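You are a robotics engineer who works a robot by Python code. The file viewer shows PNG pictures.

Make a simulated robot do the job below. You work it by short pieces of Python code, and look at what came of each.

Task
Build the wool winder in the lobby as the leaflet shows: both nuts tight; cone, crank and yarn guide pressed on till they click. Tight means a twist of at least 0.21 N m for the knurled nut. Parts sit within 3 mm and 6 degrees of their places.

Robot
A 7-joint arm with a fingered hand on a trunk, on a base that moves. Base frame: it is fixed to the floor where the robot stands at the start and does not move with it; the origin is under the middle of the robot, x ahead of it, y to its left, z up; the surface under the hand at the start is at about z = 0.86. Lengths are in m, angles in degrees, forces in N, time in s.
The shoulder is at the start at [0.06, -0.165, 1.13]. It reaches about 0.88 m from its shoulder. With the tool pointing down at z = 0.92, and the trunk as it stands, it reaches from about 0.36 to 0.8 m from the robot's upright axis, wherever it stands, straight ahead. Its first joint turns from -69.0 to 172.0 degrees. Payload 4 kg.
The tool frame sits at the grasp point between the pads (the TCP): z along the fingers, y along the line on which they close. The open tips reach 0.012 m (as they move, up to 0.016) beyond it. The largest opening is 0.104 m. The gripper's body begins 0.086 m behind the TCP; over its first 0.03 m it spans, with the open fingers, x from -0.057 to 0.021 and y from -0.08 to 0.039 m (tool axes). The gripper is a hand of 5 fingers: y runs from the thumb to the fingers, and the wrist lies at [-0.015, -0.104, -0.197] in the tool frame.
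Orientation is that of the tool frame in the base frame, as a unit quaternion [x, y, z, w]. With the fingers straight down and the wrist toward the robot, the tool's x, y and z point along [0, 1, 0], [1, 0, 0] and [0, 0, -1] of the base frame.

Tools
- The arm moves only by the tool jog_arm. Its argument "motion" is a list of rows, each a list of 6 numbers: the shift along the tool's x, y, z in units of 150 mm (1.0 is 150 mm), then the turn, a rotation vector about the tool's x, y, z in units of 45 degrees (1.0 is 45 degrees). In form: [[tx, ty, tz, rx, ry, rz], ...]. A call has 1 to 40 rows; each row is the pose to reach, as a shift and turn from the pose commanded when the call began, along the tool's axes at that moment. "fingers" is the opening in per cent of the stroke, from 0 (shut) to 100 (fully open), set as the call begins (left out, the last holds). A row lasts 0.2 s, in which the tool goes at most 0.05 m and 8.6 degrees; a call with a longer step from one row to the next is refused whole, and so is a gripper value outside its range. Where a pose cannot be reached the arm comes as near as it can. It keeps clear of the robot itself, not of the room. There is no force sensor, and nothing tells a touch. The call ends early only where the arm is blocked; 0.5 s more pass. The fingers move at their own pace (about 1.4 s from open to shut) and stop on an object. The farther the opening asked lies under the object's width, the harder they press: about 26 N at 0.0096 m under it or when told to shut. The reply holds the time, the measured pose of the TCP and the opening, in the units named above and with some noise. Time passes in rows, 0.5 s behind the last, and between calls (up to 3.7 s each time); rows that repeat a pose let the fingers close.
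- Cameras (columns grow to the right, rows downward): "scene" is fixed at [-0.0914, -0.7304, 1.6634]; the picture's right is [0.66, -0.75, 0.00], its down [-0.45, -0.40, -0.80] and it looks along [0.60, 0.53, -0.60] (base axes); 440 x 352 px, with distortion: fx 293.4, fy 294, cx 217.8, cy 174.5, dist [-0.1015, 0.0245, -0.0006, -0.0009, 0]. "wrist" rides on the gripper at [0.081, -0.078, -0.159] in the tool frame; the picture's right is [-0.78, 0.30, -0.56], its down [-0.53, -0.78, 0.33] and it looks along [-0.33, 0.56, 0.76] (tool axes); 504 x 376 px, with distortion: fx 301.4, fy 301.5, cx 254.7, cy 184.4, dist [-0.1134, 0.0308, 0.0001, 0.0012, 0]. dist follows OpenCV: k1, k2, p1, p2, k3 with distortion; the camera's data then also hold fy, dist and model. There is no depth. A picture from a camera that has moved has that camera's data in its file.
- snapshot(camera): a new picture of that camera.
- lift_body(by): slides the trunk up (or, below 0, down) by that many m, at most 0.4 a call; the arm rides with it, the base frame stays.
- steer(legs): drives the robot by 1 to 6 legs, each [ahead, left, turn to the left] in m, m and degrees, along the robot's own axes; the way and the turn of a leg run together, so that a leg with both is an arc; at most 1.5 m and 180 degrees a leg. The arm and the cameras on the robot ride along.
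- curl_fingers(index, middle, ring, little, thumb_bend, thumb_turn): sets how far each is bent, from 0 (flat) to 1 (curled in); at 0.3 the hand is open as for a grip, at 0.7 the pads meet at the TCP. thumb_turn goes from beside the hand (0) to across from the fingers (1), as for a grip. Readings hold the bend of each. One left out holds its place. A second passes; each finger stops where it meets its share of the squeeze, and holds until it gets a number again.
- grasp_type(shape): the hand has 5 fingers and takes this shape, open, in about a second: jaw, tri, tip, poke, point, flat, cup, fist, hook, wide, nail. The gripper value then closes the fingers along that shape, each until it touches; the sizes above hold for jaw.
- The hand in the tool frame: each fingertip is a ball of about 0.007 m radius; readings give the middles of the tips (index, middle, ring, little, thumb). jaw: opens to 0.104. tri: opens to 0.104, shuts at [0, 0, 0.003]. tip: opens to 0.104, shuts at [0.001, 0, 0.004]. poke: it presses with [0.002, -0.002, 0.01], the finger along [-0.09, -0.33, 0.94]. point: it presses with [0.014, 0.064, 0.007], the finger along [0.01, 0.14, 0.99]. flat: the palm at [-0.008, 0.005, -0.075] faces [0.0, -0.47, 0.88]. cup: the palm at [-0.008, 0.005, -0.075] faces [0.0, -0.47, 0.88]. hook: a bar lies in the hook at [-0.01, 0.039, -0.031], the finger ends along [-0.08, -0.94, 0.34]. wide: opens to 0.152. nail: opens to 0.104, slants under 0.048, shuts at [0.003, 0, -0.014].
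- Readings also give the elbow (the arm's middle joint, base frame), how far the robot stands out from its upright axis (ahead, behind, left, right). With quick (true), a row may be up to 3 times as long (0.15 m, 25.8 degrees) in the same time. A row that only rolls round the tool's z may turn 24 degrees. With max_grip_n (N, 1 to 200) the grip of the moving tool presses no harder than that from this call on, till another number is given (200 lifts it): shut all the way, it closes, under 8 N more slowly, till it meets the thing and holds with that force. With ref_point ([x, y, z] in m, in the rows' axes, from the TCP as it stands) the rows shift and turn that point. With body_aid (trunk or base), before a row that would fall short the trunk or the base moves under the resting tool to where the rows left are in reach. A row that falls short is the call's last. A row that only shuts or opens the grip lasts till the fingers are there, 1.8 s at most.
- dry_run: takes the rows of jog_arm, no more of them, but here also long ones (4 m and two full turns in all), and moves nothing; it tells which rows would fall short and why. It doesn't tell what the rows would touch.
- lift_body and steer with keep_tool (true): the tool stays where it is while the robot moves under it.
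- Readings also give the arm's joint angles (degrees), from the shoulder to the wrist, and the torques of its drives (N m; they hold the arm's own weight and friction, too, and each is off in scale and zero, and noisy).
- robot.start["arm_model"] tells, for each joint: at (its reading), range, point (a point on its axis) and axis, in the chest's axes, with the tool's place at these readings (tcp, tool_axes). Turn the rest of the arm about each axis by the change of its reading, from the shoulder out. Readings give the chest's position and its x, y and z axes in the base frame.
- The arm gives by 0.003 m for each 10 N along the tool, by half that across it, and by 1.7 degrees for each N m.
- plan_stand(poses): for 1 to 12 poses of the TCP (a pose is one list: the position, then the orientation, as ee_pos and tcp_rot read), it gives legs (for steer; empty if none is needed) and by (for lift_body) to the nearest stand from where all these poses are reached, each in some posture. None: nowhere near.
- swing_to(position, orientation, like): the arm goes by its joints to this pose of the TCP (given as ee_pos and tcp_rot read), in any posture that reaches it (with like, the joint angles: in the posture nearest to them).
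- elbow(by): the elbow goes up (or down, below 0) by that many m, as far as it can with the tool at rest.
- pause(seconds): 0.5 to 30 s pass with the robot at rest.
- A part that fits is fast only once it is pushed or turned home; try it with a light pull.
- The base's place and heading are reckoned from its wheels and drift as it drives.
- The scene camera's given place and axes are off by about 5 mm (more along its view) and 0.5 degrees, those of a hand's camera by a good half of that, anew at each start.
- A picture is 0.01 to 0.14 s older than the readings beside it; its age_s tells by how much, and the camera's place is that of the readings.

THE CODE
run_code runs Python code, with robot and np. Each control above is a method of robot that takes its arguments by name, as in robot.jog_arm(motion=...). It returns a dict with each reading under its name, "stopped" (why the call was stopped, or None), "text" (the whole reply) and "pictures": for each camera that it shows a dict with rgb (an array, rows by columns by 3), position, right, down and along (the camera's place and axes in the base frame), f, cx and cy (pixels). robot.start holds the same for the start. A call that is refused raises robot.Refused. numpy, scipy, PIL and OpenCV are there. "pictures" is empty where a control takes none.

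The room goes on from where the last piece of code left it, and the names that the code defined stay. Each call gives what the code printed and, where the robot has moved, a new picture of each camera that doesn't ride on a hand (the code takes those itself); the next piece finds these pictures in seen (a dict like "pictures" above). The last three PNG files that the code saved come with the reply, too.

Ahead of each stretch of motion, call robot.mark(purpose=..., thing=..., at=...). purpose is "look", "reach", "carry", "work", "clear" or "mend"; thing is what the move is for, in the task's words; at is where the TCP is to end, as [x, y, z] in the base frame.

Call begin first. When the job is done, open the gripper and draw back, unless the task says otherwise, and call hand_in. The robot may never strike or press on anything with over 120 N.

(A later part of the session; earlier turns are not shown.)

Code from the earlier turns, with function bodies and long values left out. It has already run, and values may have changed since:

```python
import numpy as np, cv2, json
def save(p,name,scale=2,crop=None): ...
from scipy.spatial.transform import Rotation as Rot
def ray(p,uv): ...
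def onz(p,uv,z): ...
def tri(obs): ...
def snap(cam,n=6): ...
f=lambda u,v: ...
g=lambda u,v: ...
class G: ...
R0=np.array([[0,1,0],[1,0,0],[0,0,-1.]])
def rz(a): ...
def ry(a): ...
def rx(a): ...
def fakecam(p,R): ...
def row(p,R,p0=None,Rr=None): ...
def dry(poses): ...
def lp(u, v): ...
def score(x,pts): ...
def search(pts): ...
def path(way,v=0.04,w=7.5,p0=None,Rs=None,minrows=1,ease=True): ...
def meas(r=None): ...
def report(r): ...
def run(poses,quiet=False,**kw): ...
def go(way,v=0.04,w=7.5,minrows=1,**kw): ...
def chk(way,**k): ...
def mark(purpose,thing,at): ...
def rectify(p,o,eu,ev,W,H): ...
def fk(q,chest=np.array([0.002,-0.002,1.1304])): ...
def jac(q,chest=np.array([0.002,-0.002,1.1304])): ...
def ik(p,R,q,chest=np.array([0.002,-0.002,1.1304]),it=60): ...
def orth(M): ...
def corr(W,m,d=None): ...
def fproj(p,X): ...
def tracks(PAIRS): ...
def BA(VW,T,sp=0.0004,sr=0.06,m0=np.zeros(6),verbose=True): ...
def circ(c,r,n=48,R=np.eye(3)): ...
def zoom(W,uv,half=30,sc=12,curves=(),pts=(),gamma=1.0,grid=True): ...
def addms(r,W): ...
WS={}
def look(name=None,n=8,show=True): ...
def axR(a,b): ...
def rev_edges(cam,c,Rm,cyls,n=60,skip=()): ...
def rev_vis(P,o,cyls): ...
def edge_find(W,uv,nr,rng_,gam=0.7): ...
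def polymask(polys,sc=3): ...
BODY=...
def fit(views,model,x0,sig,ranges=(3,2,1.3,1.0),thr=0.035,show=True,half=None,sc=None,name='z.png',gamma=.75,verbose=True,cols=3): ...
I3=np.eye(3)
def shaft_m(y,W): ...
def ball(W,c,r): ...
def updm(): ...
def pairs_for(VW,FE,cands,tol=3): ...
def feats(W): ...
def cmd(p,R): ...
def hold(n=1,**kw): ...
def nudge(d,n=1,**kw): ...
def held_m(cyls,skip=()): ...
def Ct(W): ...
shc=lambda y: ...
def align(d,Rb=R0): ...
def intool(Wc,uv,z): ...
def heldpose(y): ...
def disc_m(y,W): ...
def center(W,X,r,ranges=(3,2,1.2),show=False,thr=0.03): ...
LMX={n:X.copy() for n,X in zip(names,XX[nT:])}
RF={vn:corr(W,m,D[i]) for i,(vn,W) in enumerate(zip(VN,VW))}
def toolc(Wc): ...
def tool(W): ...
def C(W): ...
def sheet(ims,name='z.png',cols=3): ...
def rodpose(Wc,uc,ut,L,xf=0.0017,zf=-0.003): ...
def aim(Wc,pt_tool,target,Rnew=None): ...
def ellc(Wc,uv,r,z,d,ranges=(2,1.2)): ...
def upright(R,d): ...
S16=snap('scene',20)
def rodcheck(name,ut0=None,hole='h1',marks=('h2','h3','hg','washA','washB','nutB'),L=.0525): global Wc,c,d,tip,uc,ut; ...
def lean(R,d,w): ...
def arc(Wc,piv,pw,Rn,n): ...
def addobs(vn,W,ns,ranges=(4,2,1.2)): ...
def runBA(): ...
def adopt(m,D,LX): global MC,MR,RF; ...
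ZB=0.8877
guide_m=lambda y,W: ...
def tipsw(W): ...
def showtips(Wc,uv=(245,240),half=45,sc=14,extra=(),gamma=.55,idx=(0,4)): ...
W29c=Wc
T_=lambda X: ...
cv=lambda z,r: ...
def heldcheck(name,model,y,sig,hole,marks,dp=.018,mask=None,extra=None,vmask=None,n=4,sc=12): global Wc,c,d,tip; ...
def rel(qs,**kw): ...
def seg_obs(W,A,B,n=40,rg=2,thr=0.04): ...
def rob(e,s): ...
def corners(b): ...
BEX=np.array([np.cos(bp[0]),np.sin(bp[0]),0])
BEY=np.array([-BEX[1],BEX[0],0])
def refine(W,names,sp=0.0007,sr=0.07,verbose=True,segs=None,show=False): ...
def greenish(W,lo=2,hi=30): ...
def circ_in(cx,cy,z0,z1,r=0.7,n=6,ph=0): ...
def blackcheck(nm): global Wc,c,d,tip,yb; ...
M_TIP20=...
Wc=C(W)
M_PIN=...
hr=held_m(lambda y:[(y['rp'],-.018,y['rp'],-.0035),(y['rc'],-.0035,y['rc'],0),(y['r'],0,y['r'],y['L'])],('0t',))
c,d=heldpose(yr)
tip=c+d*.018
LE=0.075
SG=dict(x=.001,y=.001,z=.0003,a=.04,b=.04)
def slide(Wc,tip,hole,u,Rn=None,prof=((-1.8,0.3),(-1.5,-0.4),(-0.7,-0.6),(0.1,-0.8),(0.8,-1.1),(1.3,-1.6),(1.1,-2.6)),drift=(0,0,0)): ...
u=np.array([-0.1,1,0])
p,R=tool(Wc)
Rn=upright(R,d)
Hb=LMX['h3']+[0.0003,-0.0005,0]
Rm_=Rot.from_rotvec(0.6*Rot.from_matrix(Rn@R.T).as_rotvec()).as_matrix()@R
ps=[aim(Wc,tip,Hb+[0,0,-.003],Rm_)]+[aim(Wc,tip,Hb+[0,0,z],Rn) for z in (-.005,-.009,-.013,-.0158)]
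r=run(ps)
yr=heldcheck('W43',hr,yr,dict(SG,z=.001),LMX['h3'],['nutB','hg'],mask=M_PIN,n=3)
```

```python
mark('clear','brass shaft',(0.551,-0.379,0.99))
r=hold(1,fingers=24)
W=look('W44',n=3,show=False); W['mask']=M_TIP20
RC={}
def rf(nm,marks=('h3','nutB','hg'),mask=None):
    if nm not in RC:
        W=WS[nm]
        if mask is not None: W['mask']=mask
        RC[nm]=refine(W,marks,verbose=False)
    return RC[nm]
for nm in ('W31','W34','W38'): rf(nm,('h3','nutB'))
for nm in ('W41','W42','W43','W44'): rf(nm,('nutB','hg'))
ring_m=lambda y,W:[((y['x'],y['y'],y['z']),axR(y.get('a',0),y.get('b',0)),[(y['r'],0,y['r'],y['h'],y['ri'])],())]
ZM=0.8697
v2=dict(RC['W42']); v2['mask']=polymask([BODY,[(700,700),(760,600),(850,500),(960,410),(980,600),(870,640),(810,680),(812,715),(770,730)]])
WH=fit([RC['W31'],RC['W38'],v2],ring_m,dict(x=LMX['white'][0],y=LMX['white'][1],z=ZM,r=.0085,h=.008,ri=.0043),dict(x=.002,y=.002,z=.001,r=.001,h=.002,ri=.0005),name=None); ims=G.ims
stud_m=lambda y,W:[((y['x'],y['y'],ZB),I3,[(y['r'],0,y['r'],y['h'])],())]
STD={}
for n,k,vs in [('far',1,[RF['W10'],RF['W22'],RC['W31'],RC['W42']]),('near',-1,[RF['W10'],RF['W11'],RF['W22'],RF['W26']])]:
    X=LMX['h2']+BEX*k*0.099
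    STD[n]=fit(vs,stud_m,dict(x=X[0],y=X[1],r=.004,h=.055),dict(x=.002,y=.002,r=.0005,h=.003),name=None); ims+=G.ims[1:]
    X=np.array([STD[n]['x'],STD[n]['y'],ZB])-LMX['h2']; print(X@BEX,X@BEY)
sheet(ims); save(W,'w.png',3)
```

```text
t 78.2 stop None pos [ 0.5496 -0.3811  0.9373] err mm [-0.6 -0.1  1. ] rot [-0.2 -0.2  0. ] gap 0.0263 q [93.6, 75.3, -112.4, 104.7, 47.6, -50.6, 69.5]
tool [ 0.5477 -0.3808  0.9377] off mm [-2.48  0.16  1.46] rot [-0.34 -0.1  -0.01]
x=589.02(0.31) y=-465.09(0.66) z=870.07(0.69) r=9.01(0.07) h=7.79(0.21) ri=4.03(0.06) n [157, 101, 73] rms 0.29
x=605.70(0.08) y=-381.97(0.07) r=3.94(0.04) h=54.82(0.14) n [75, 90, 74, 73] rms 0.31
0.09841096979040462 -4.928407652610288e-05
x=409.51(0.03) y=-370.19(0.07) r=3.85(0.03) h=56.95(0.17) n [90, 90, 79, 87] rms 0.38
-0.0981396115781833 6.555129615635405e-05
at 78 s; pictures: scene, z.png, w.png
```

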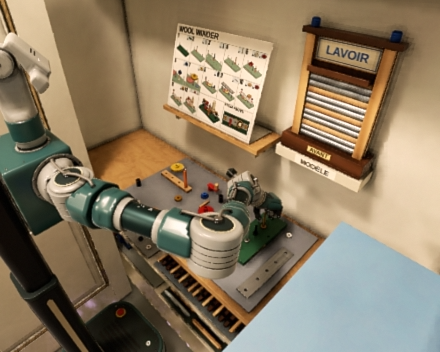

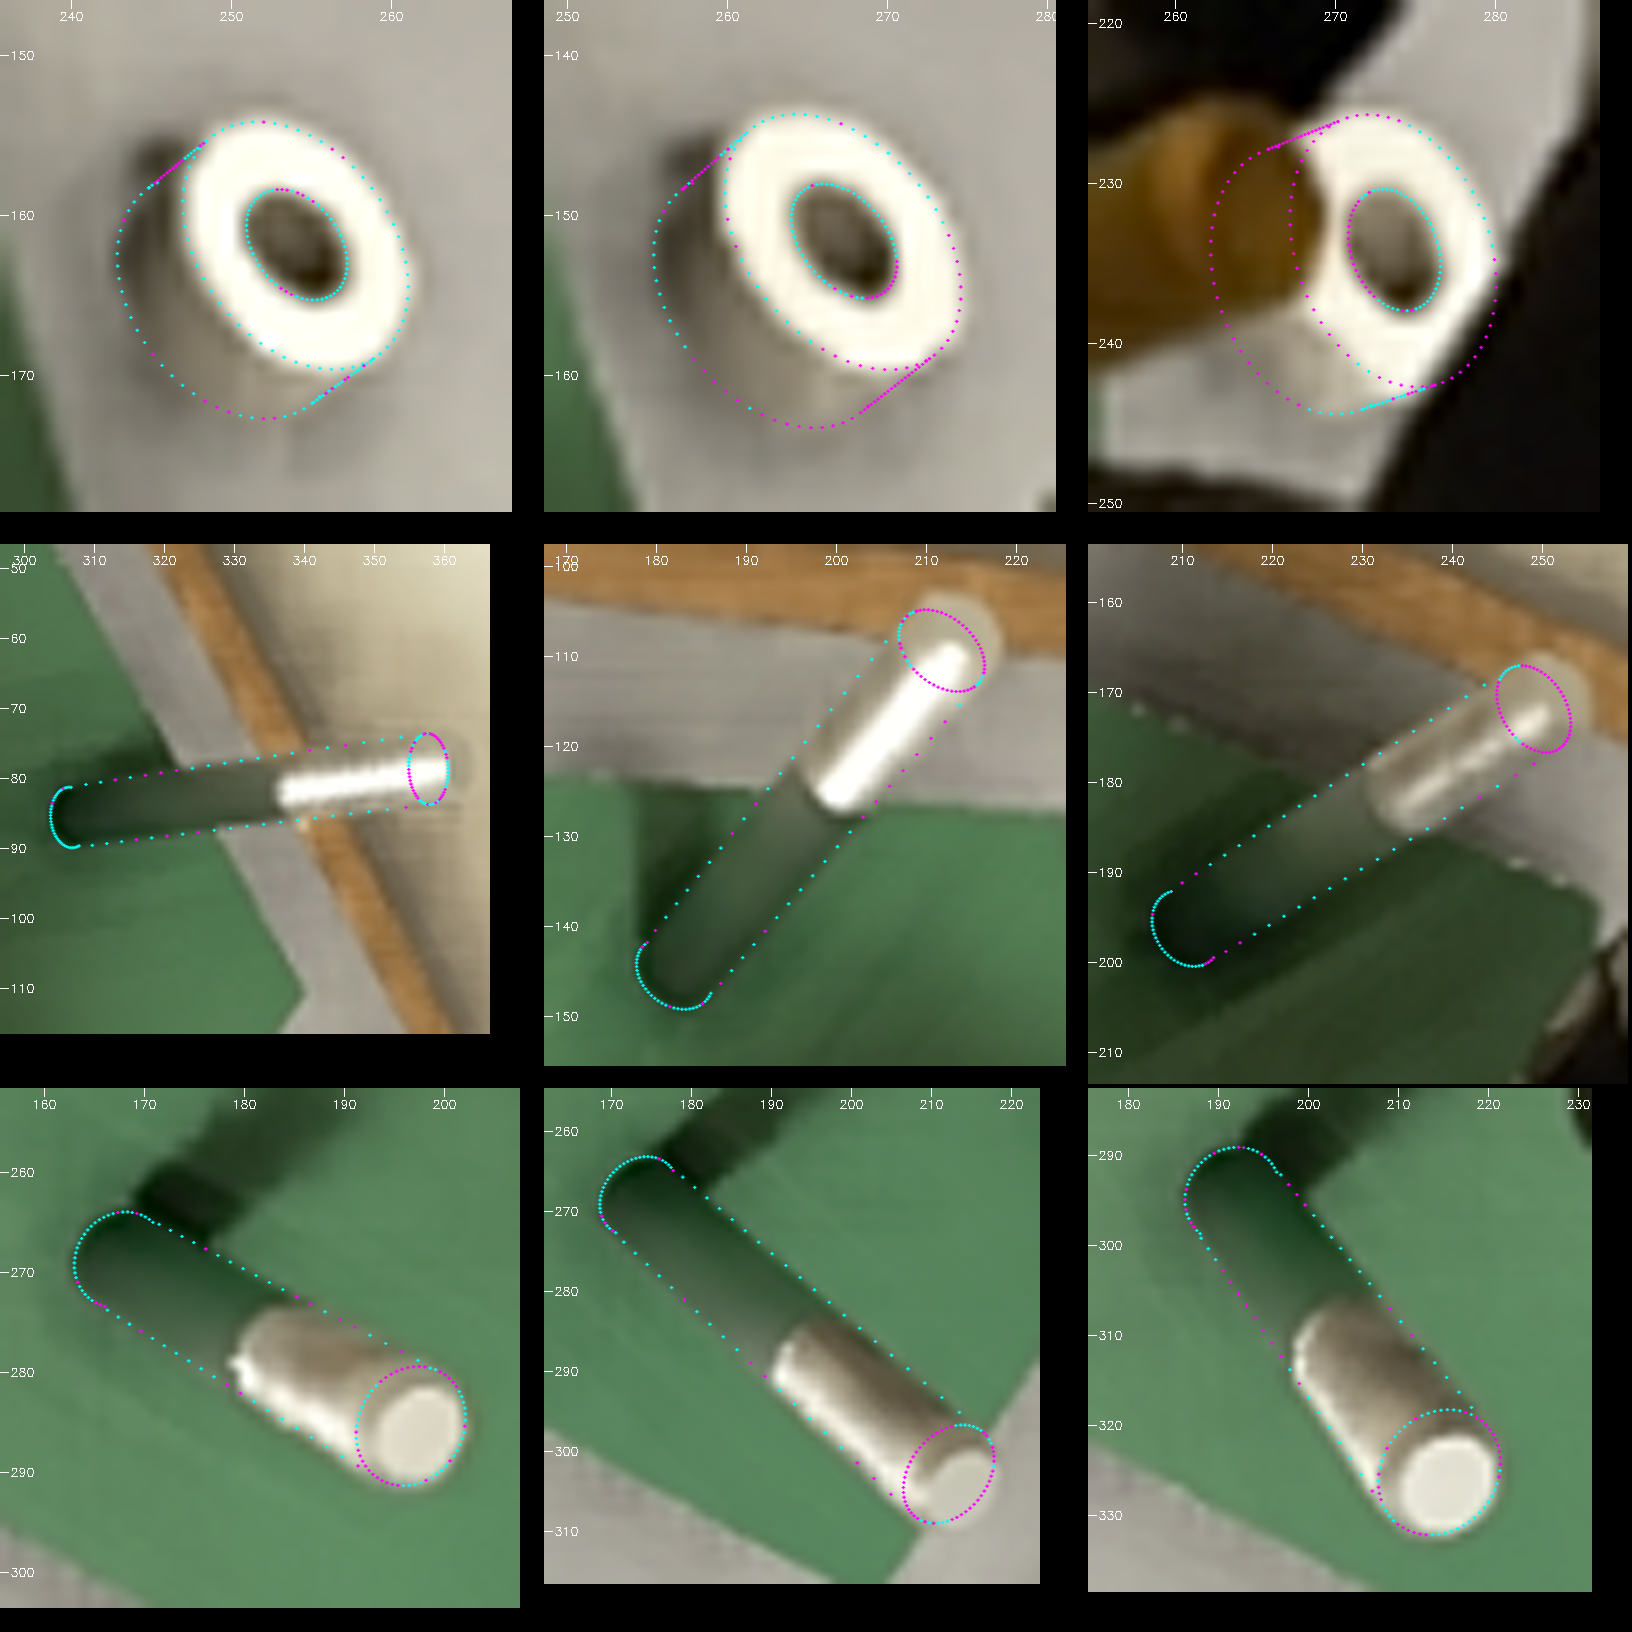

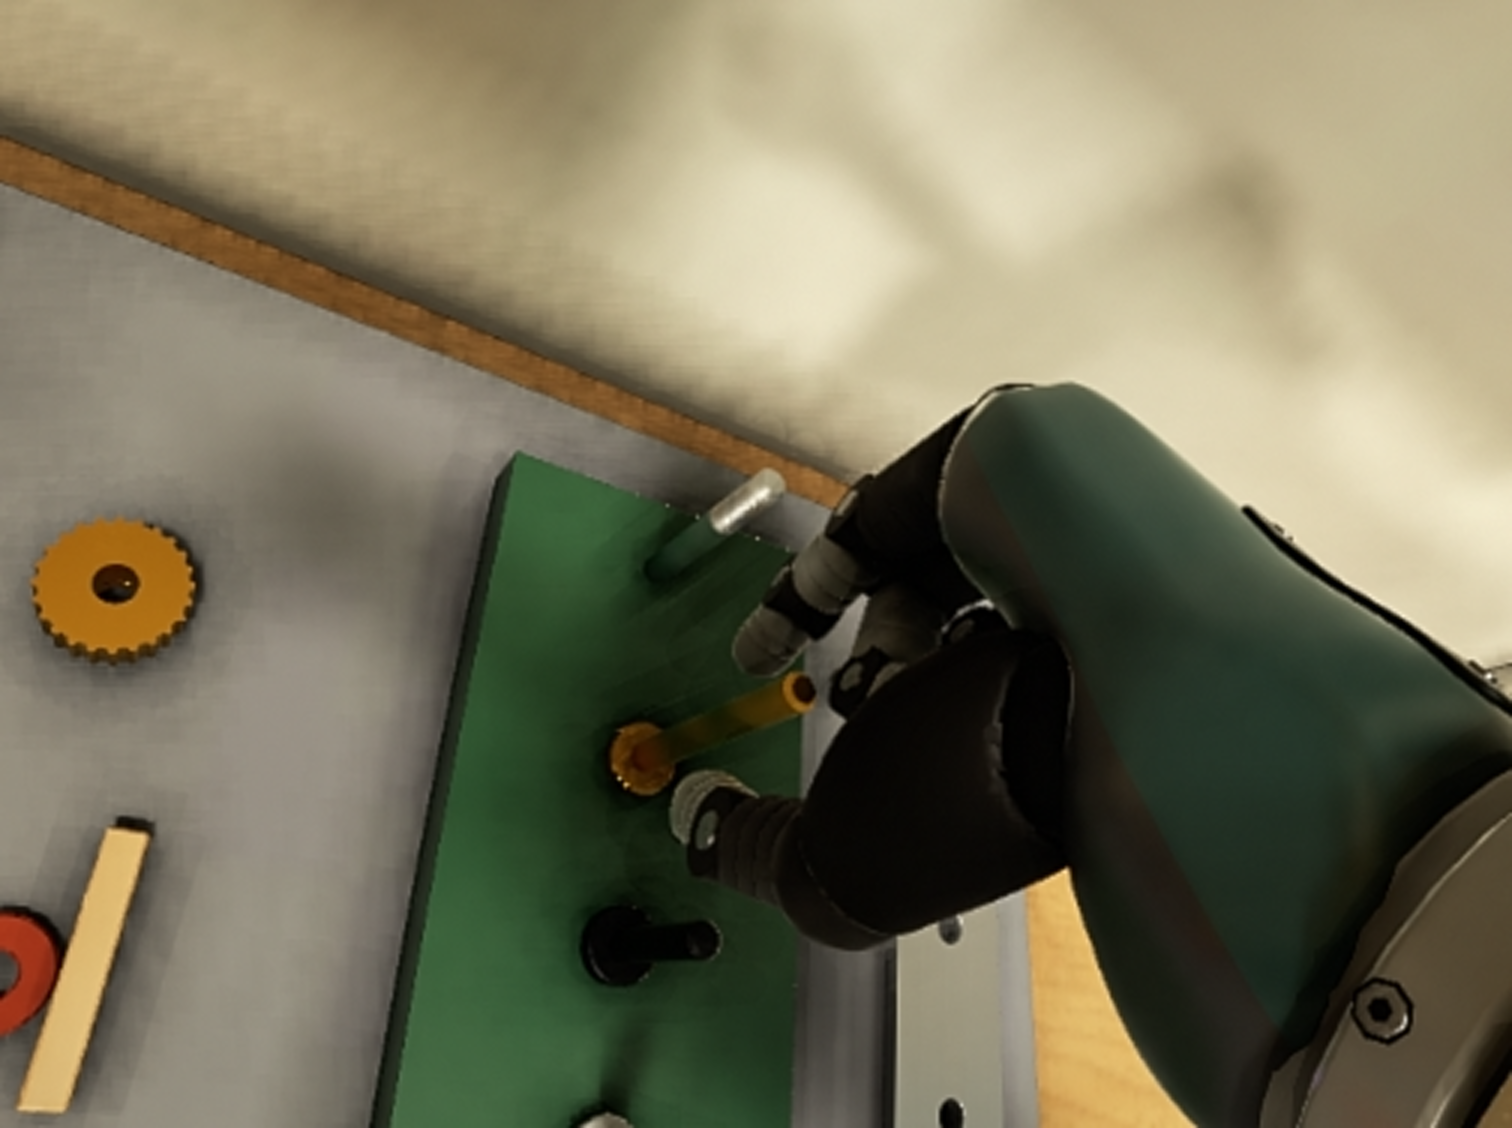

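```python
RB=rz(-10)@R0
G.off=np.array([-0.3e-3,1.2e-3,1.4e-3])
tgt=np.array([WH['x'],WH['y'],0.93])
way=[(G.p+[0,0,0.04],G.R),cmd((0.562,-0.41,0.99),rz(-16)@R0),cmd(tgt+[-0.003,0.004,0.03],RB),cmd(tgt,RB)]
r=chk(way)
if 'every row is in reach' in r['text']:
    mark('reach','white spacer',(WH['x'],WH['y'],0.875)); r=go(way,v=0.03)
    r=robot.grasp_type(shape='nail'); G.last=r; print(r['fingertips'],r['bend'],r['finger_gap'])
    r=go([cmd(tgt+[0,0,-0.03],RB)],minrows=5,fingers=28); print(r['fingertips'],r['bend'])
```

```text
6 every row is in reach

t 80.4 stop None pos [ 0.5891 -0.4653  0.9298] err mm [-0.2  1.   1.2] rot [-0.3  0.2 -0.1] gap 0.0264 q [92.5, 72.6, -111.8, 82.0, 74.3, -37.0, 30.6]
[[-0.0002, 0.0566, 0.0032], [-0.0094, -0.0028, -0.0469], [-0.0253, -0.0067, -0.0559], [-0.0364, -0.0086, -0.0615], [0.0, -0.0576, 0.0024]] [0.31, 0.93, 0.95, 0.96, 0.3, 0.97] 0.1023
t 82.8 stop None pos [ 0.5888 -0.466   0.9002] err mm [-0.5  0.3  1.6] rot [-0.3  0.2 -0.1] gap 0.0326 q [92.1, 70.8, -116.7, 80.3, 73.6, -32.1, 33.1]
[[0.0021, 0.0212, -0.014], [-0.0094, -0.0028, -0.0469], [-0.0253, -0.0067, -0.0559], [-0.0364, -0.0086, -0.0615], [0.0018, -0.0258, -0.0148]] [0.7, 0.93, 0.95, 0.96, 0.47, 1.0]
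at 83 s; pictures: scene
```

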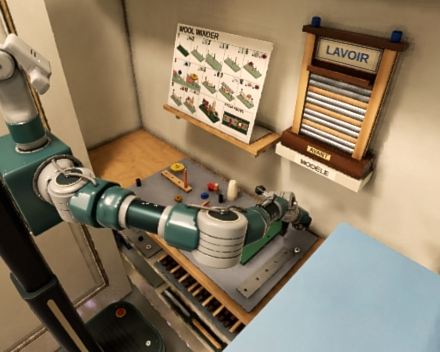

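```python
W=look('W45',n=4); W['mask']=M_TIP20; Wc=refine(W,['nutB','hg']); p,R=tool(Wc)
WH=fit([RC['W31'],RC['W38'],Wc],ring_m,WH,dict(x=.002,y=.002,z=.001,r=.001,h=.002,ri=.0005),name=None)
print('ring in tool',R.T@(np.array([WH['x'],WH['y'],WH['z']])-p))
sheet([showtips(Wc,(250,245),58,14)])
```

```text
tool [ 0.5893 -0.4646  0.8998] off mm [-0.02  1.66  1.21] rot [-0.32  0.18  0.01]
refine d [ 0.14 -0.76 -0.02 -0.03  0.02  0.06] sd [0.22 0.22 0.15] {'hg': [0.3, -0.0]} [(10, -0.03), (38, 0.09), (18, 0.06)]
x=588.87(0.29) y=-464.79(0.61) z=870.35(0.64) r=8.96(0.07) h=7.81(0.21) ri=3.99(0.07) n [159, 104, 2] rms 0.3
ring in tool [ 0.0007 -0.0006  0.0295]
at 83 s; pictures: w.png, z.png
```

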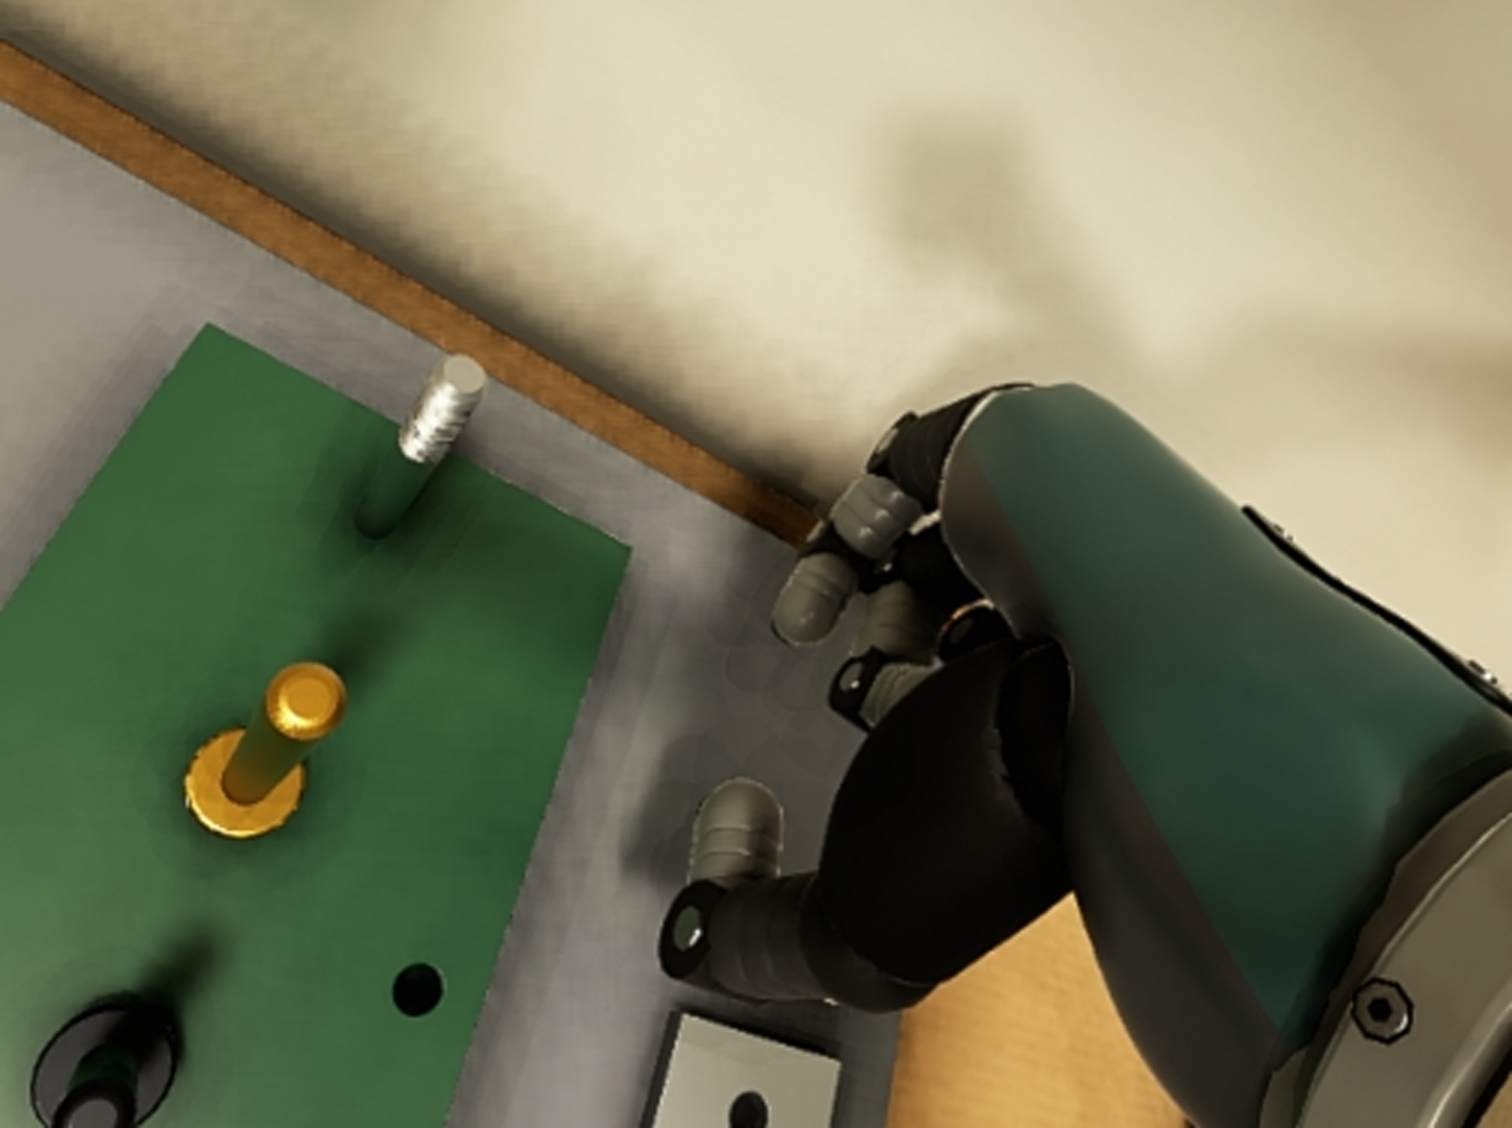

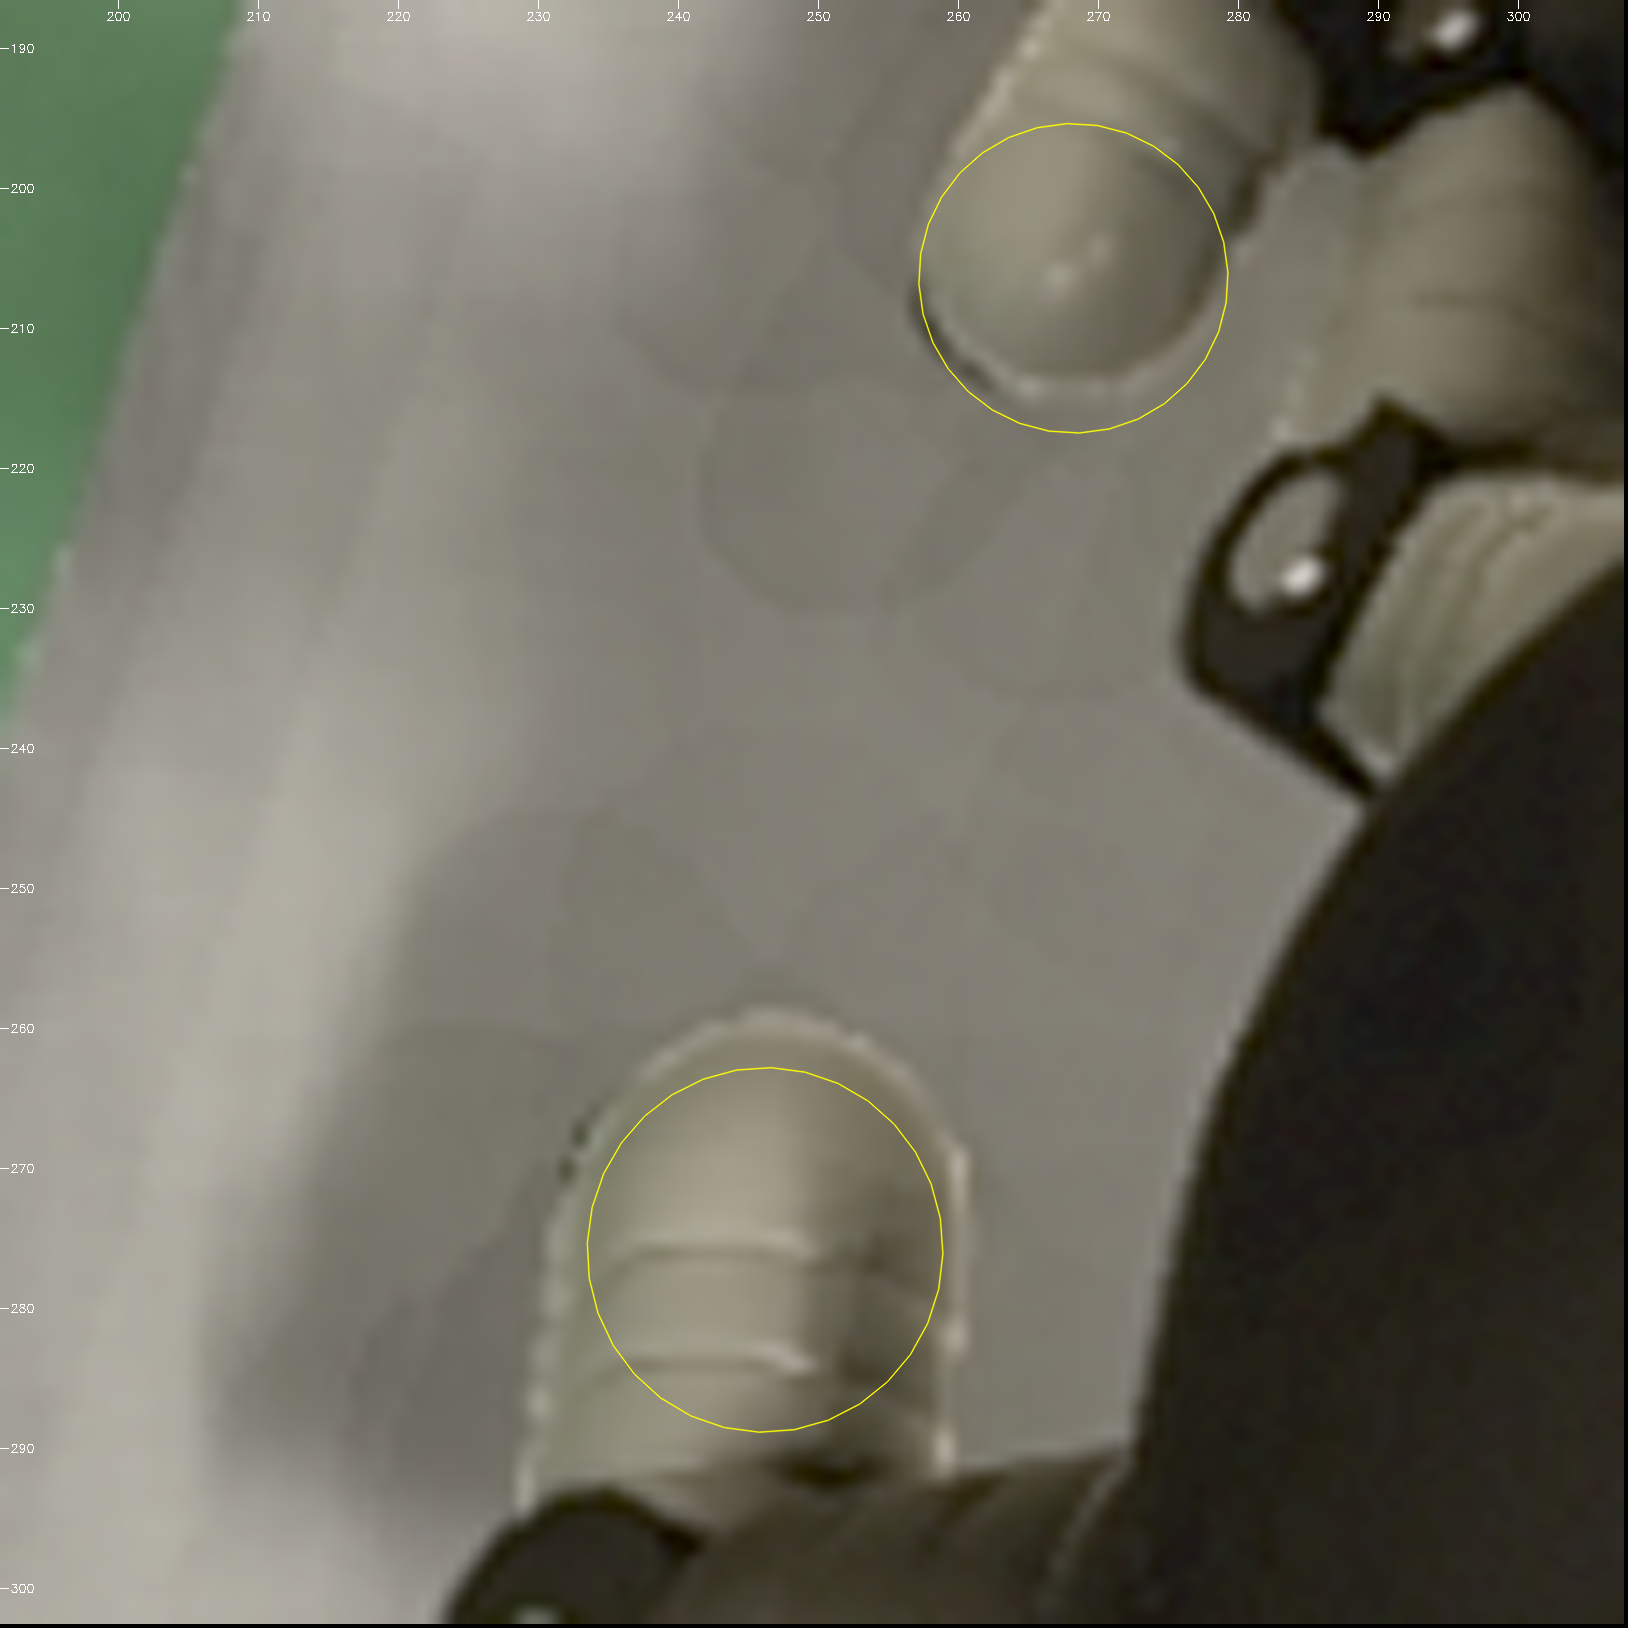

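```python
S45=snap('scene',12)
print(fproj(Wc,np.array([WH['x'],WH['y'],0.878])), onz(Wc,(277,330),0.878), fproj(S45,np.array([WH['x'],WH['y'],0.878])))
sheet([zoom(S45,(285,232),35,13,gamma=.7),zoom(S16,(285,232),35,13,gamma=.7),zoom(Wc,(265,325),45,10,gamma=.6)],cols=2)
```

```text
[[230.4312 247.6916]] [ 0.5435 -0.5134  0.878 ] [[289.6077 237.1014]]
at 83 s; pictures: z.png
```

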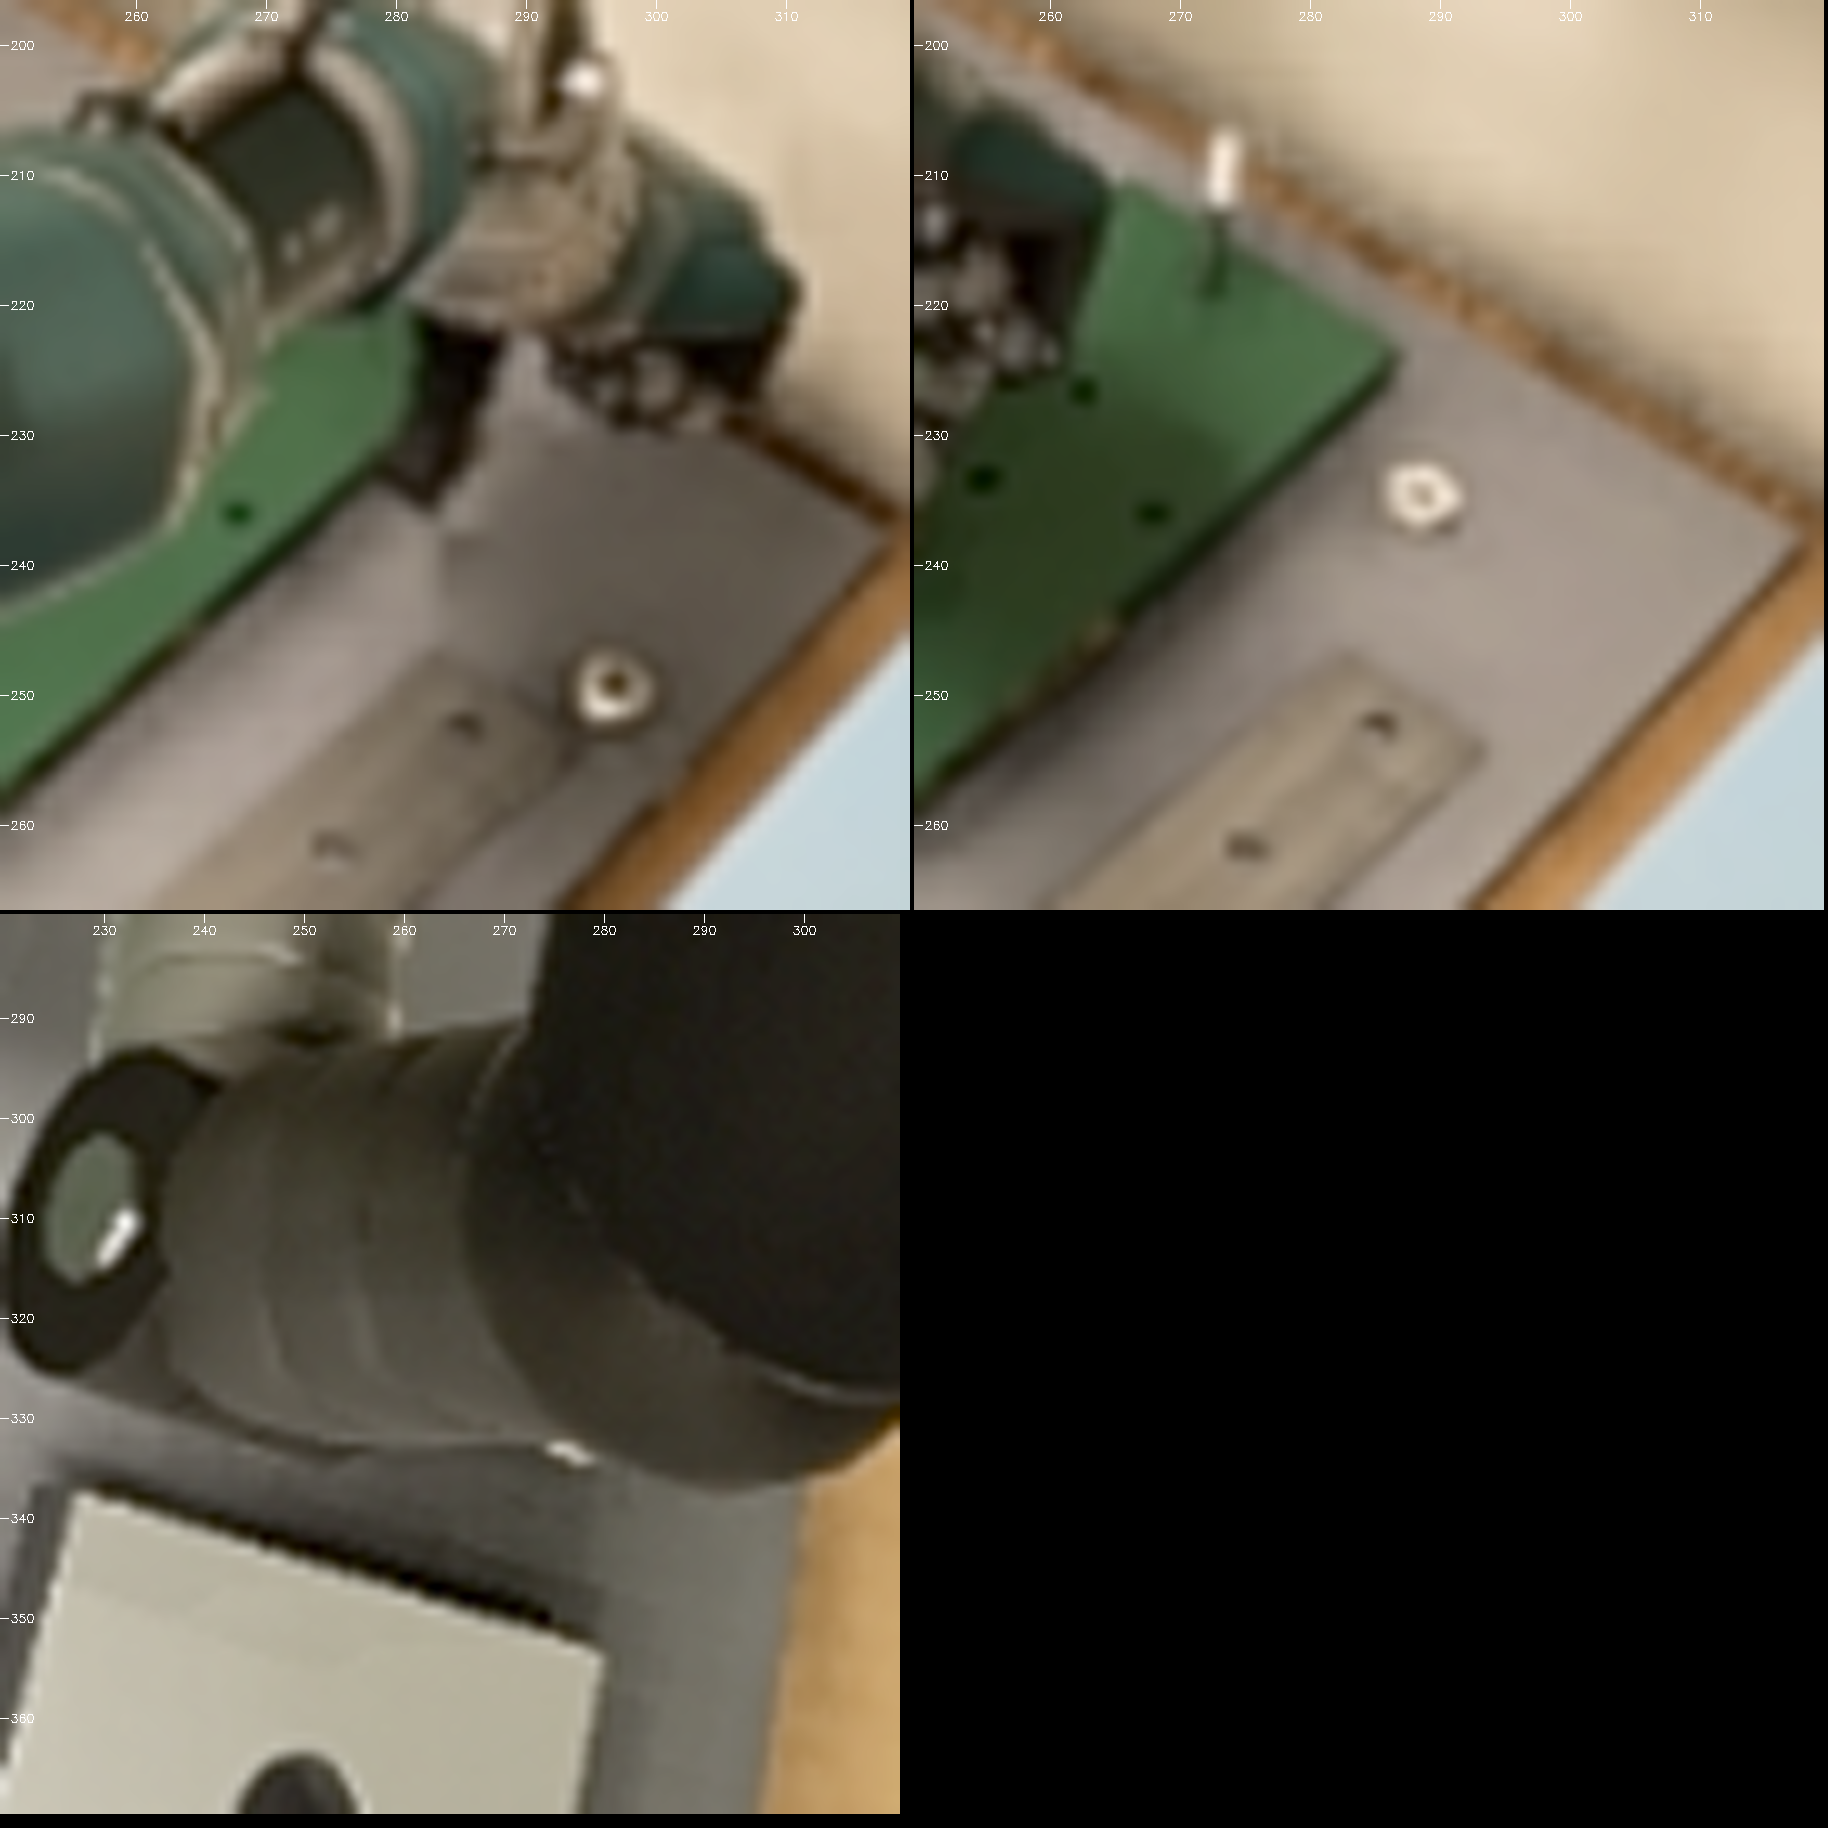

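```python
o1=onz(S16,(288.5,234.6),0.878); o2=onz(S45,(296.5,249.2),0.878); WHp=np.array([WH['x'],WH['y'],0.878])+o2-o1; print(o1,o2,WHp)
for uv in [(227,337.5),(280,353.3),(249.5,370)]: print(onz(Wc,uv,0.874))
print(onz(RC['W31'],f(1183,380),0.868),onz(RC['W31'],f(1215,445),0.868),onz(RC['W31'],f(850,353),0.87))
```

```text
[ 0.5964 -0.4557  0.878 ] [ 0.5575 -0.5105  0.878 ] [ 0.55   -0.5195  0.878 ]
[ 0.5326 -0.4773  0.874 ]
[ 0.5289 -0.5217  0.874 ]
[ 0.5158 -0.4982  0.874 ]
[ 0.6504 -0.8866  0.868 ] [ 0.5996 -0.8867  0.868 ] [ 0.6521 -0.5486  0.87  ]
at 83 s; pictures: none, as the robot has not moved
```

```python
def intoolx(Wc,uv,x):
    p,R=tool(Wc); d=R.T@ray(Wc,uv); o=R.T@(Wc['position']-p); return o+d*(x-o[0])/d[0]
for x in (0.009,0.011): print('thumb IP',intoolx(Wc,(229.5,309.5),x),'index PIP',intoolx(Wc,(296,146),x),'mid DIP',intoolx(Wc,(283.5,225),x-.011))
print('tip: thumb IP',intoolx(W29c,(238.5,260),.010),'index DIP',intoolx(W29c,(252.5,205),.008))
RB=rz(-75)@R0
way=[cmd((0.575,-0.485,0.925),rz(-40)@R0),cmd((WHp[0]-0.002,WHp[1]+0.002,0.905),RB)]
r=chk(way+[cmd((WHp[0],WHp[1],0.864),RB)])
```

```text
thumb IP [ 0.009  -0.0478 -0.023 ] index PIP [ 0.009   0.056  -0.0368] mid DIP [-0.002   0.005  -0.0309]
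thumb IP [ 0.011  -0.0486 -0.0268] index PIP [ 0.011   0.0522 -0.0403] mid DIP [ 0.     0.003 -0.034]
tip: thumb IP [ 0.01   -0.0205 -0.0159] index DIP [ 0.008   0.0221 -0.0039]
11 every row is in reach
at 83 s; pictures: scene
```

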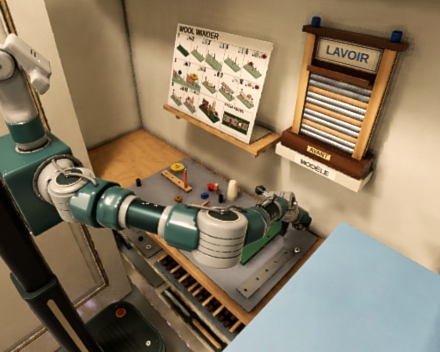

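```python
mark('reach','white spacer',(WHp[0],WHp[1],0.866))
r=go(way); print(r['elbow'])
```

```text
t 85.3 stop None pos [ 0.5464 -0.5187  0.9058] err mm [-1.6  0.5  2. ] rot [-0.1 -0.2 -0.1] gap 0.0294 q [89.7, 66.7, -112.5, 81.3, 53.8, -71.6, 103.6]
[0.2112, -0.469, 1.2285]
at 85 s; pictures: scene
```

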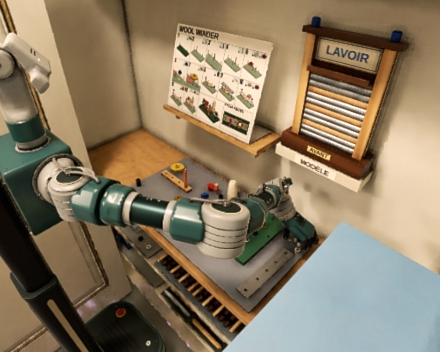

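```python
M_NAIL=polymask([BODY,[(768,610),(800,550),(870,450),(910,410),(980,390),(980,640),(860,730),(828,695),(860,640),(810,648),(785,640)],[(658,930),(690,880),(695,805),(740,775),(780,800),(785,875),(830,860),(930,990),(880,1015),(680,985)]])
W=look('W46',n=4); W['mask']=M_NAIL; Wc=refine(W,['hg']); p,R=tool(Wc)
print(fproj(Wc,WHp))
sheet([showtips(Wc,(240,245),58,14)])
```

```text
tool [ 0.5463 -0.5172  0.9053] off mm [-1.63  1.99  1.47] rot [ 0.06 -0.02 -0.05]
refine d [ 0.74 -0.14  0.09 -0.   -0.02  0.03] sd [0.23 0.22 0.69]  [(7, -0.01), (13, -0.04)]
[[226.5727 243.6547]]
at 85 s; pictures: w.png, z.png
```

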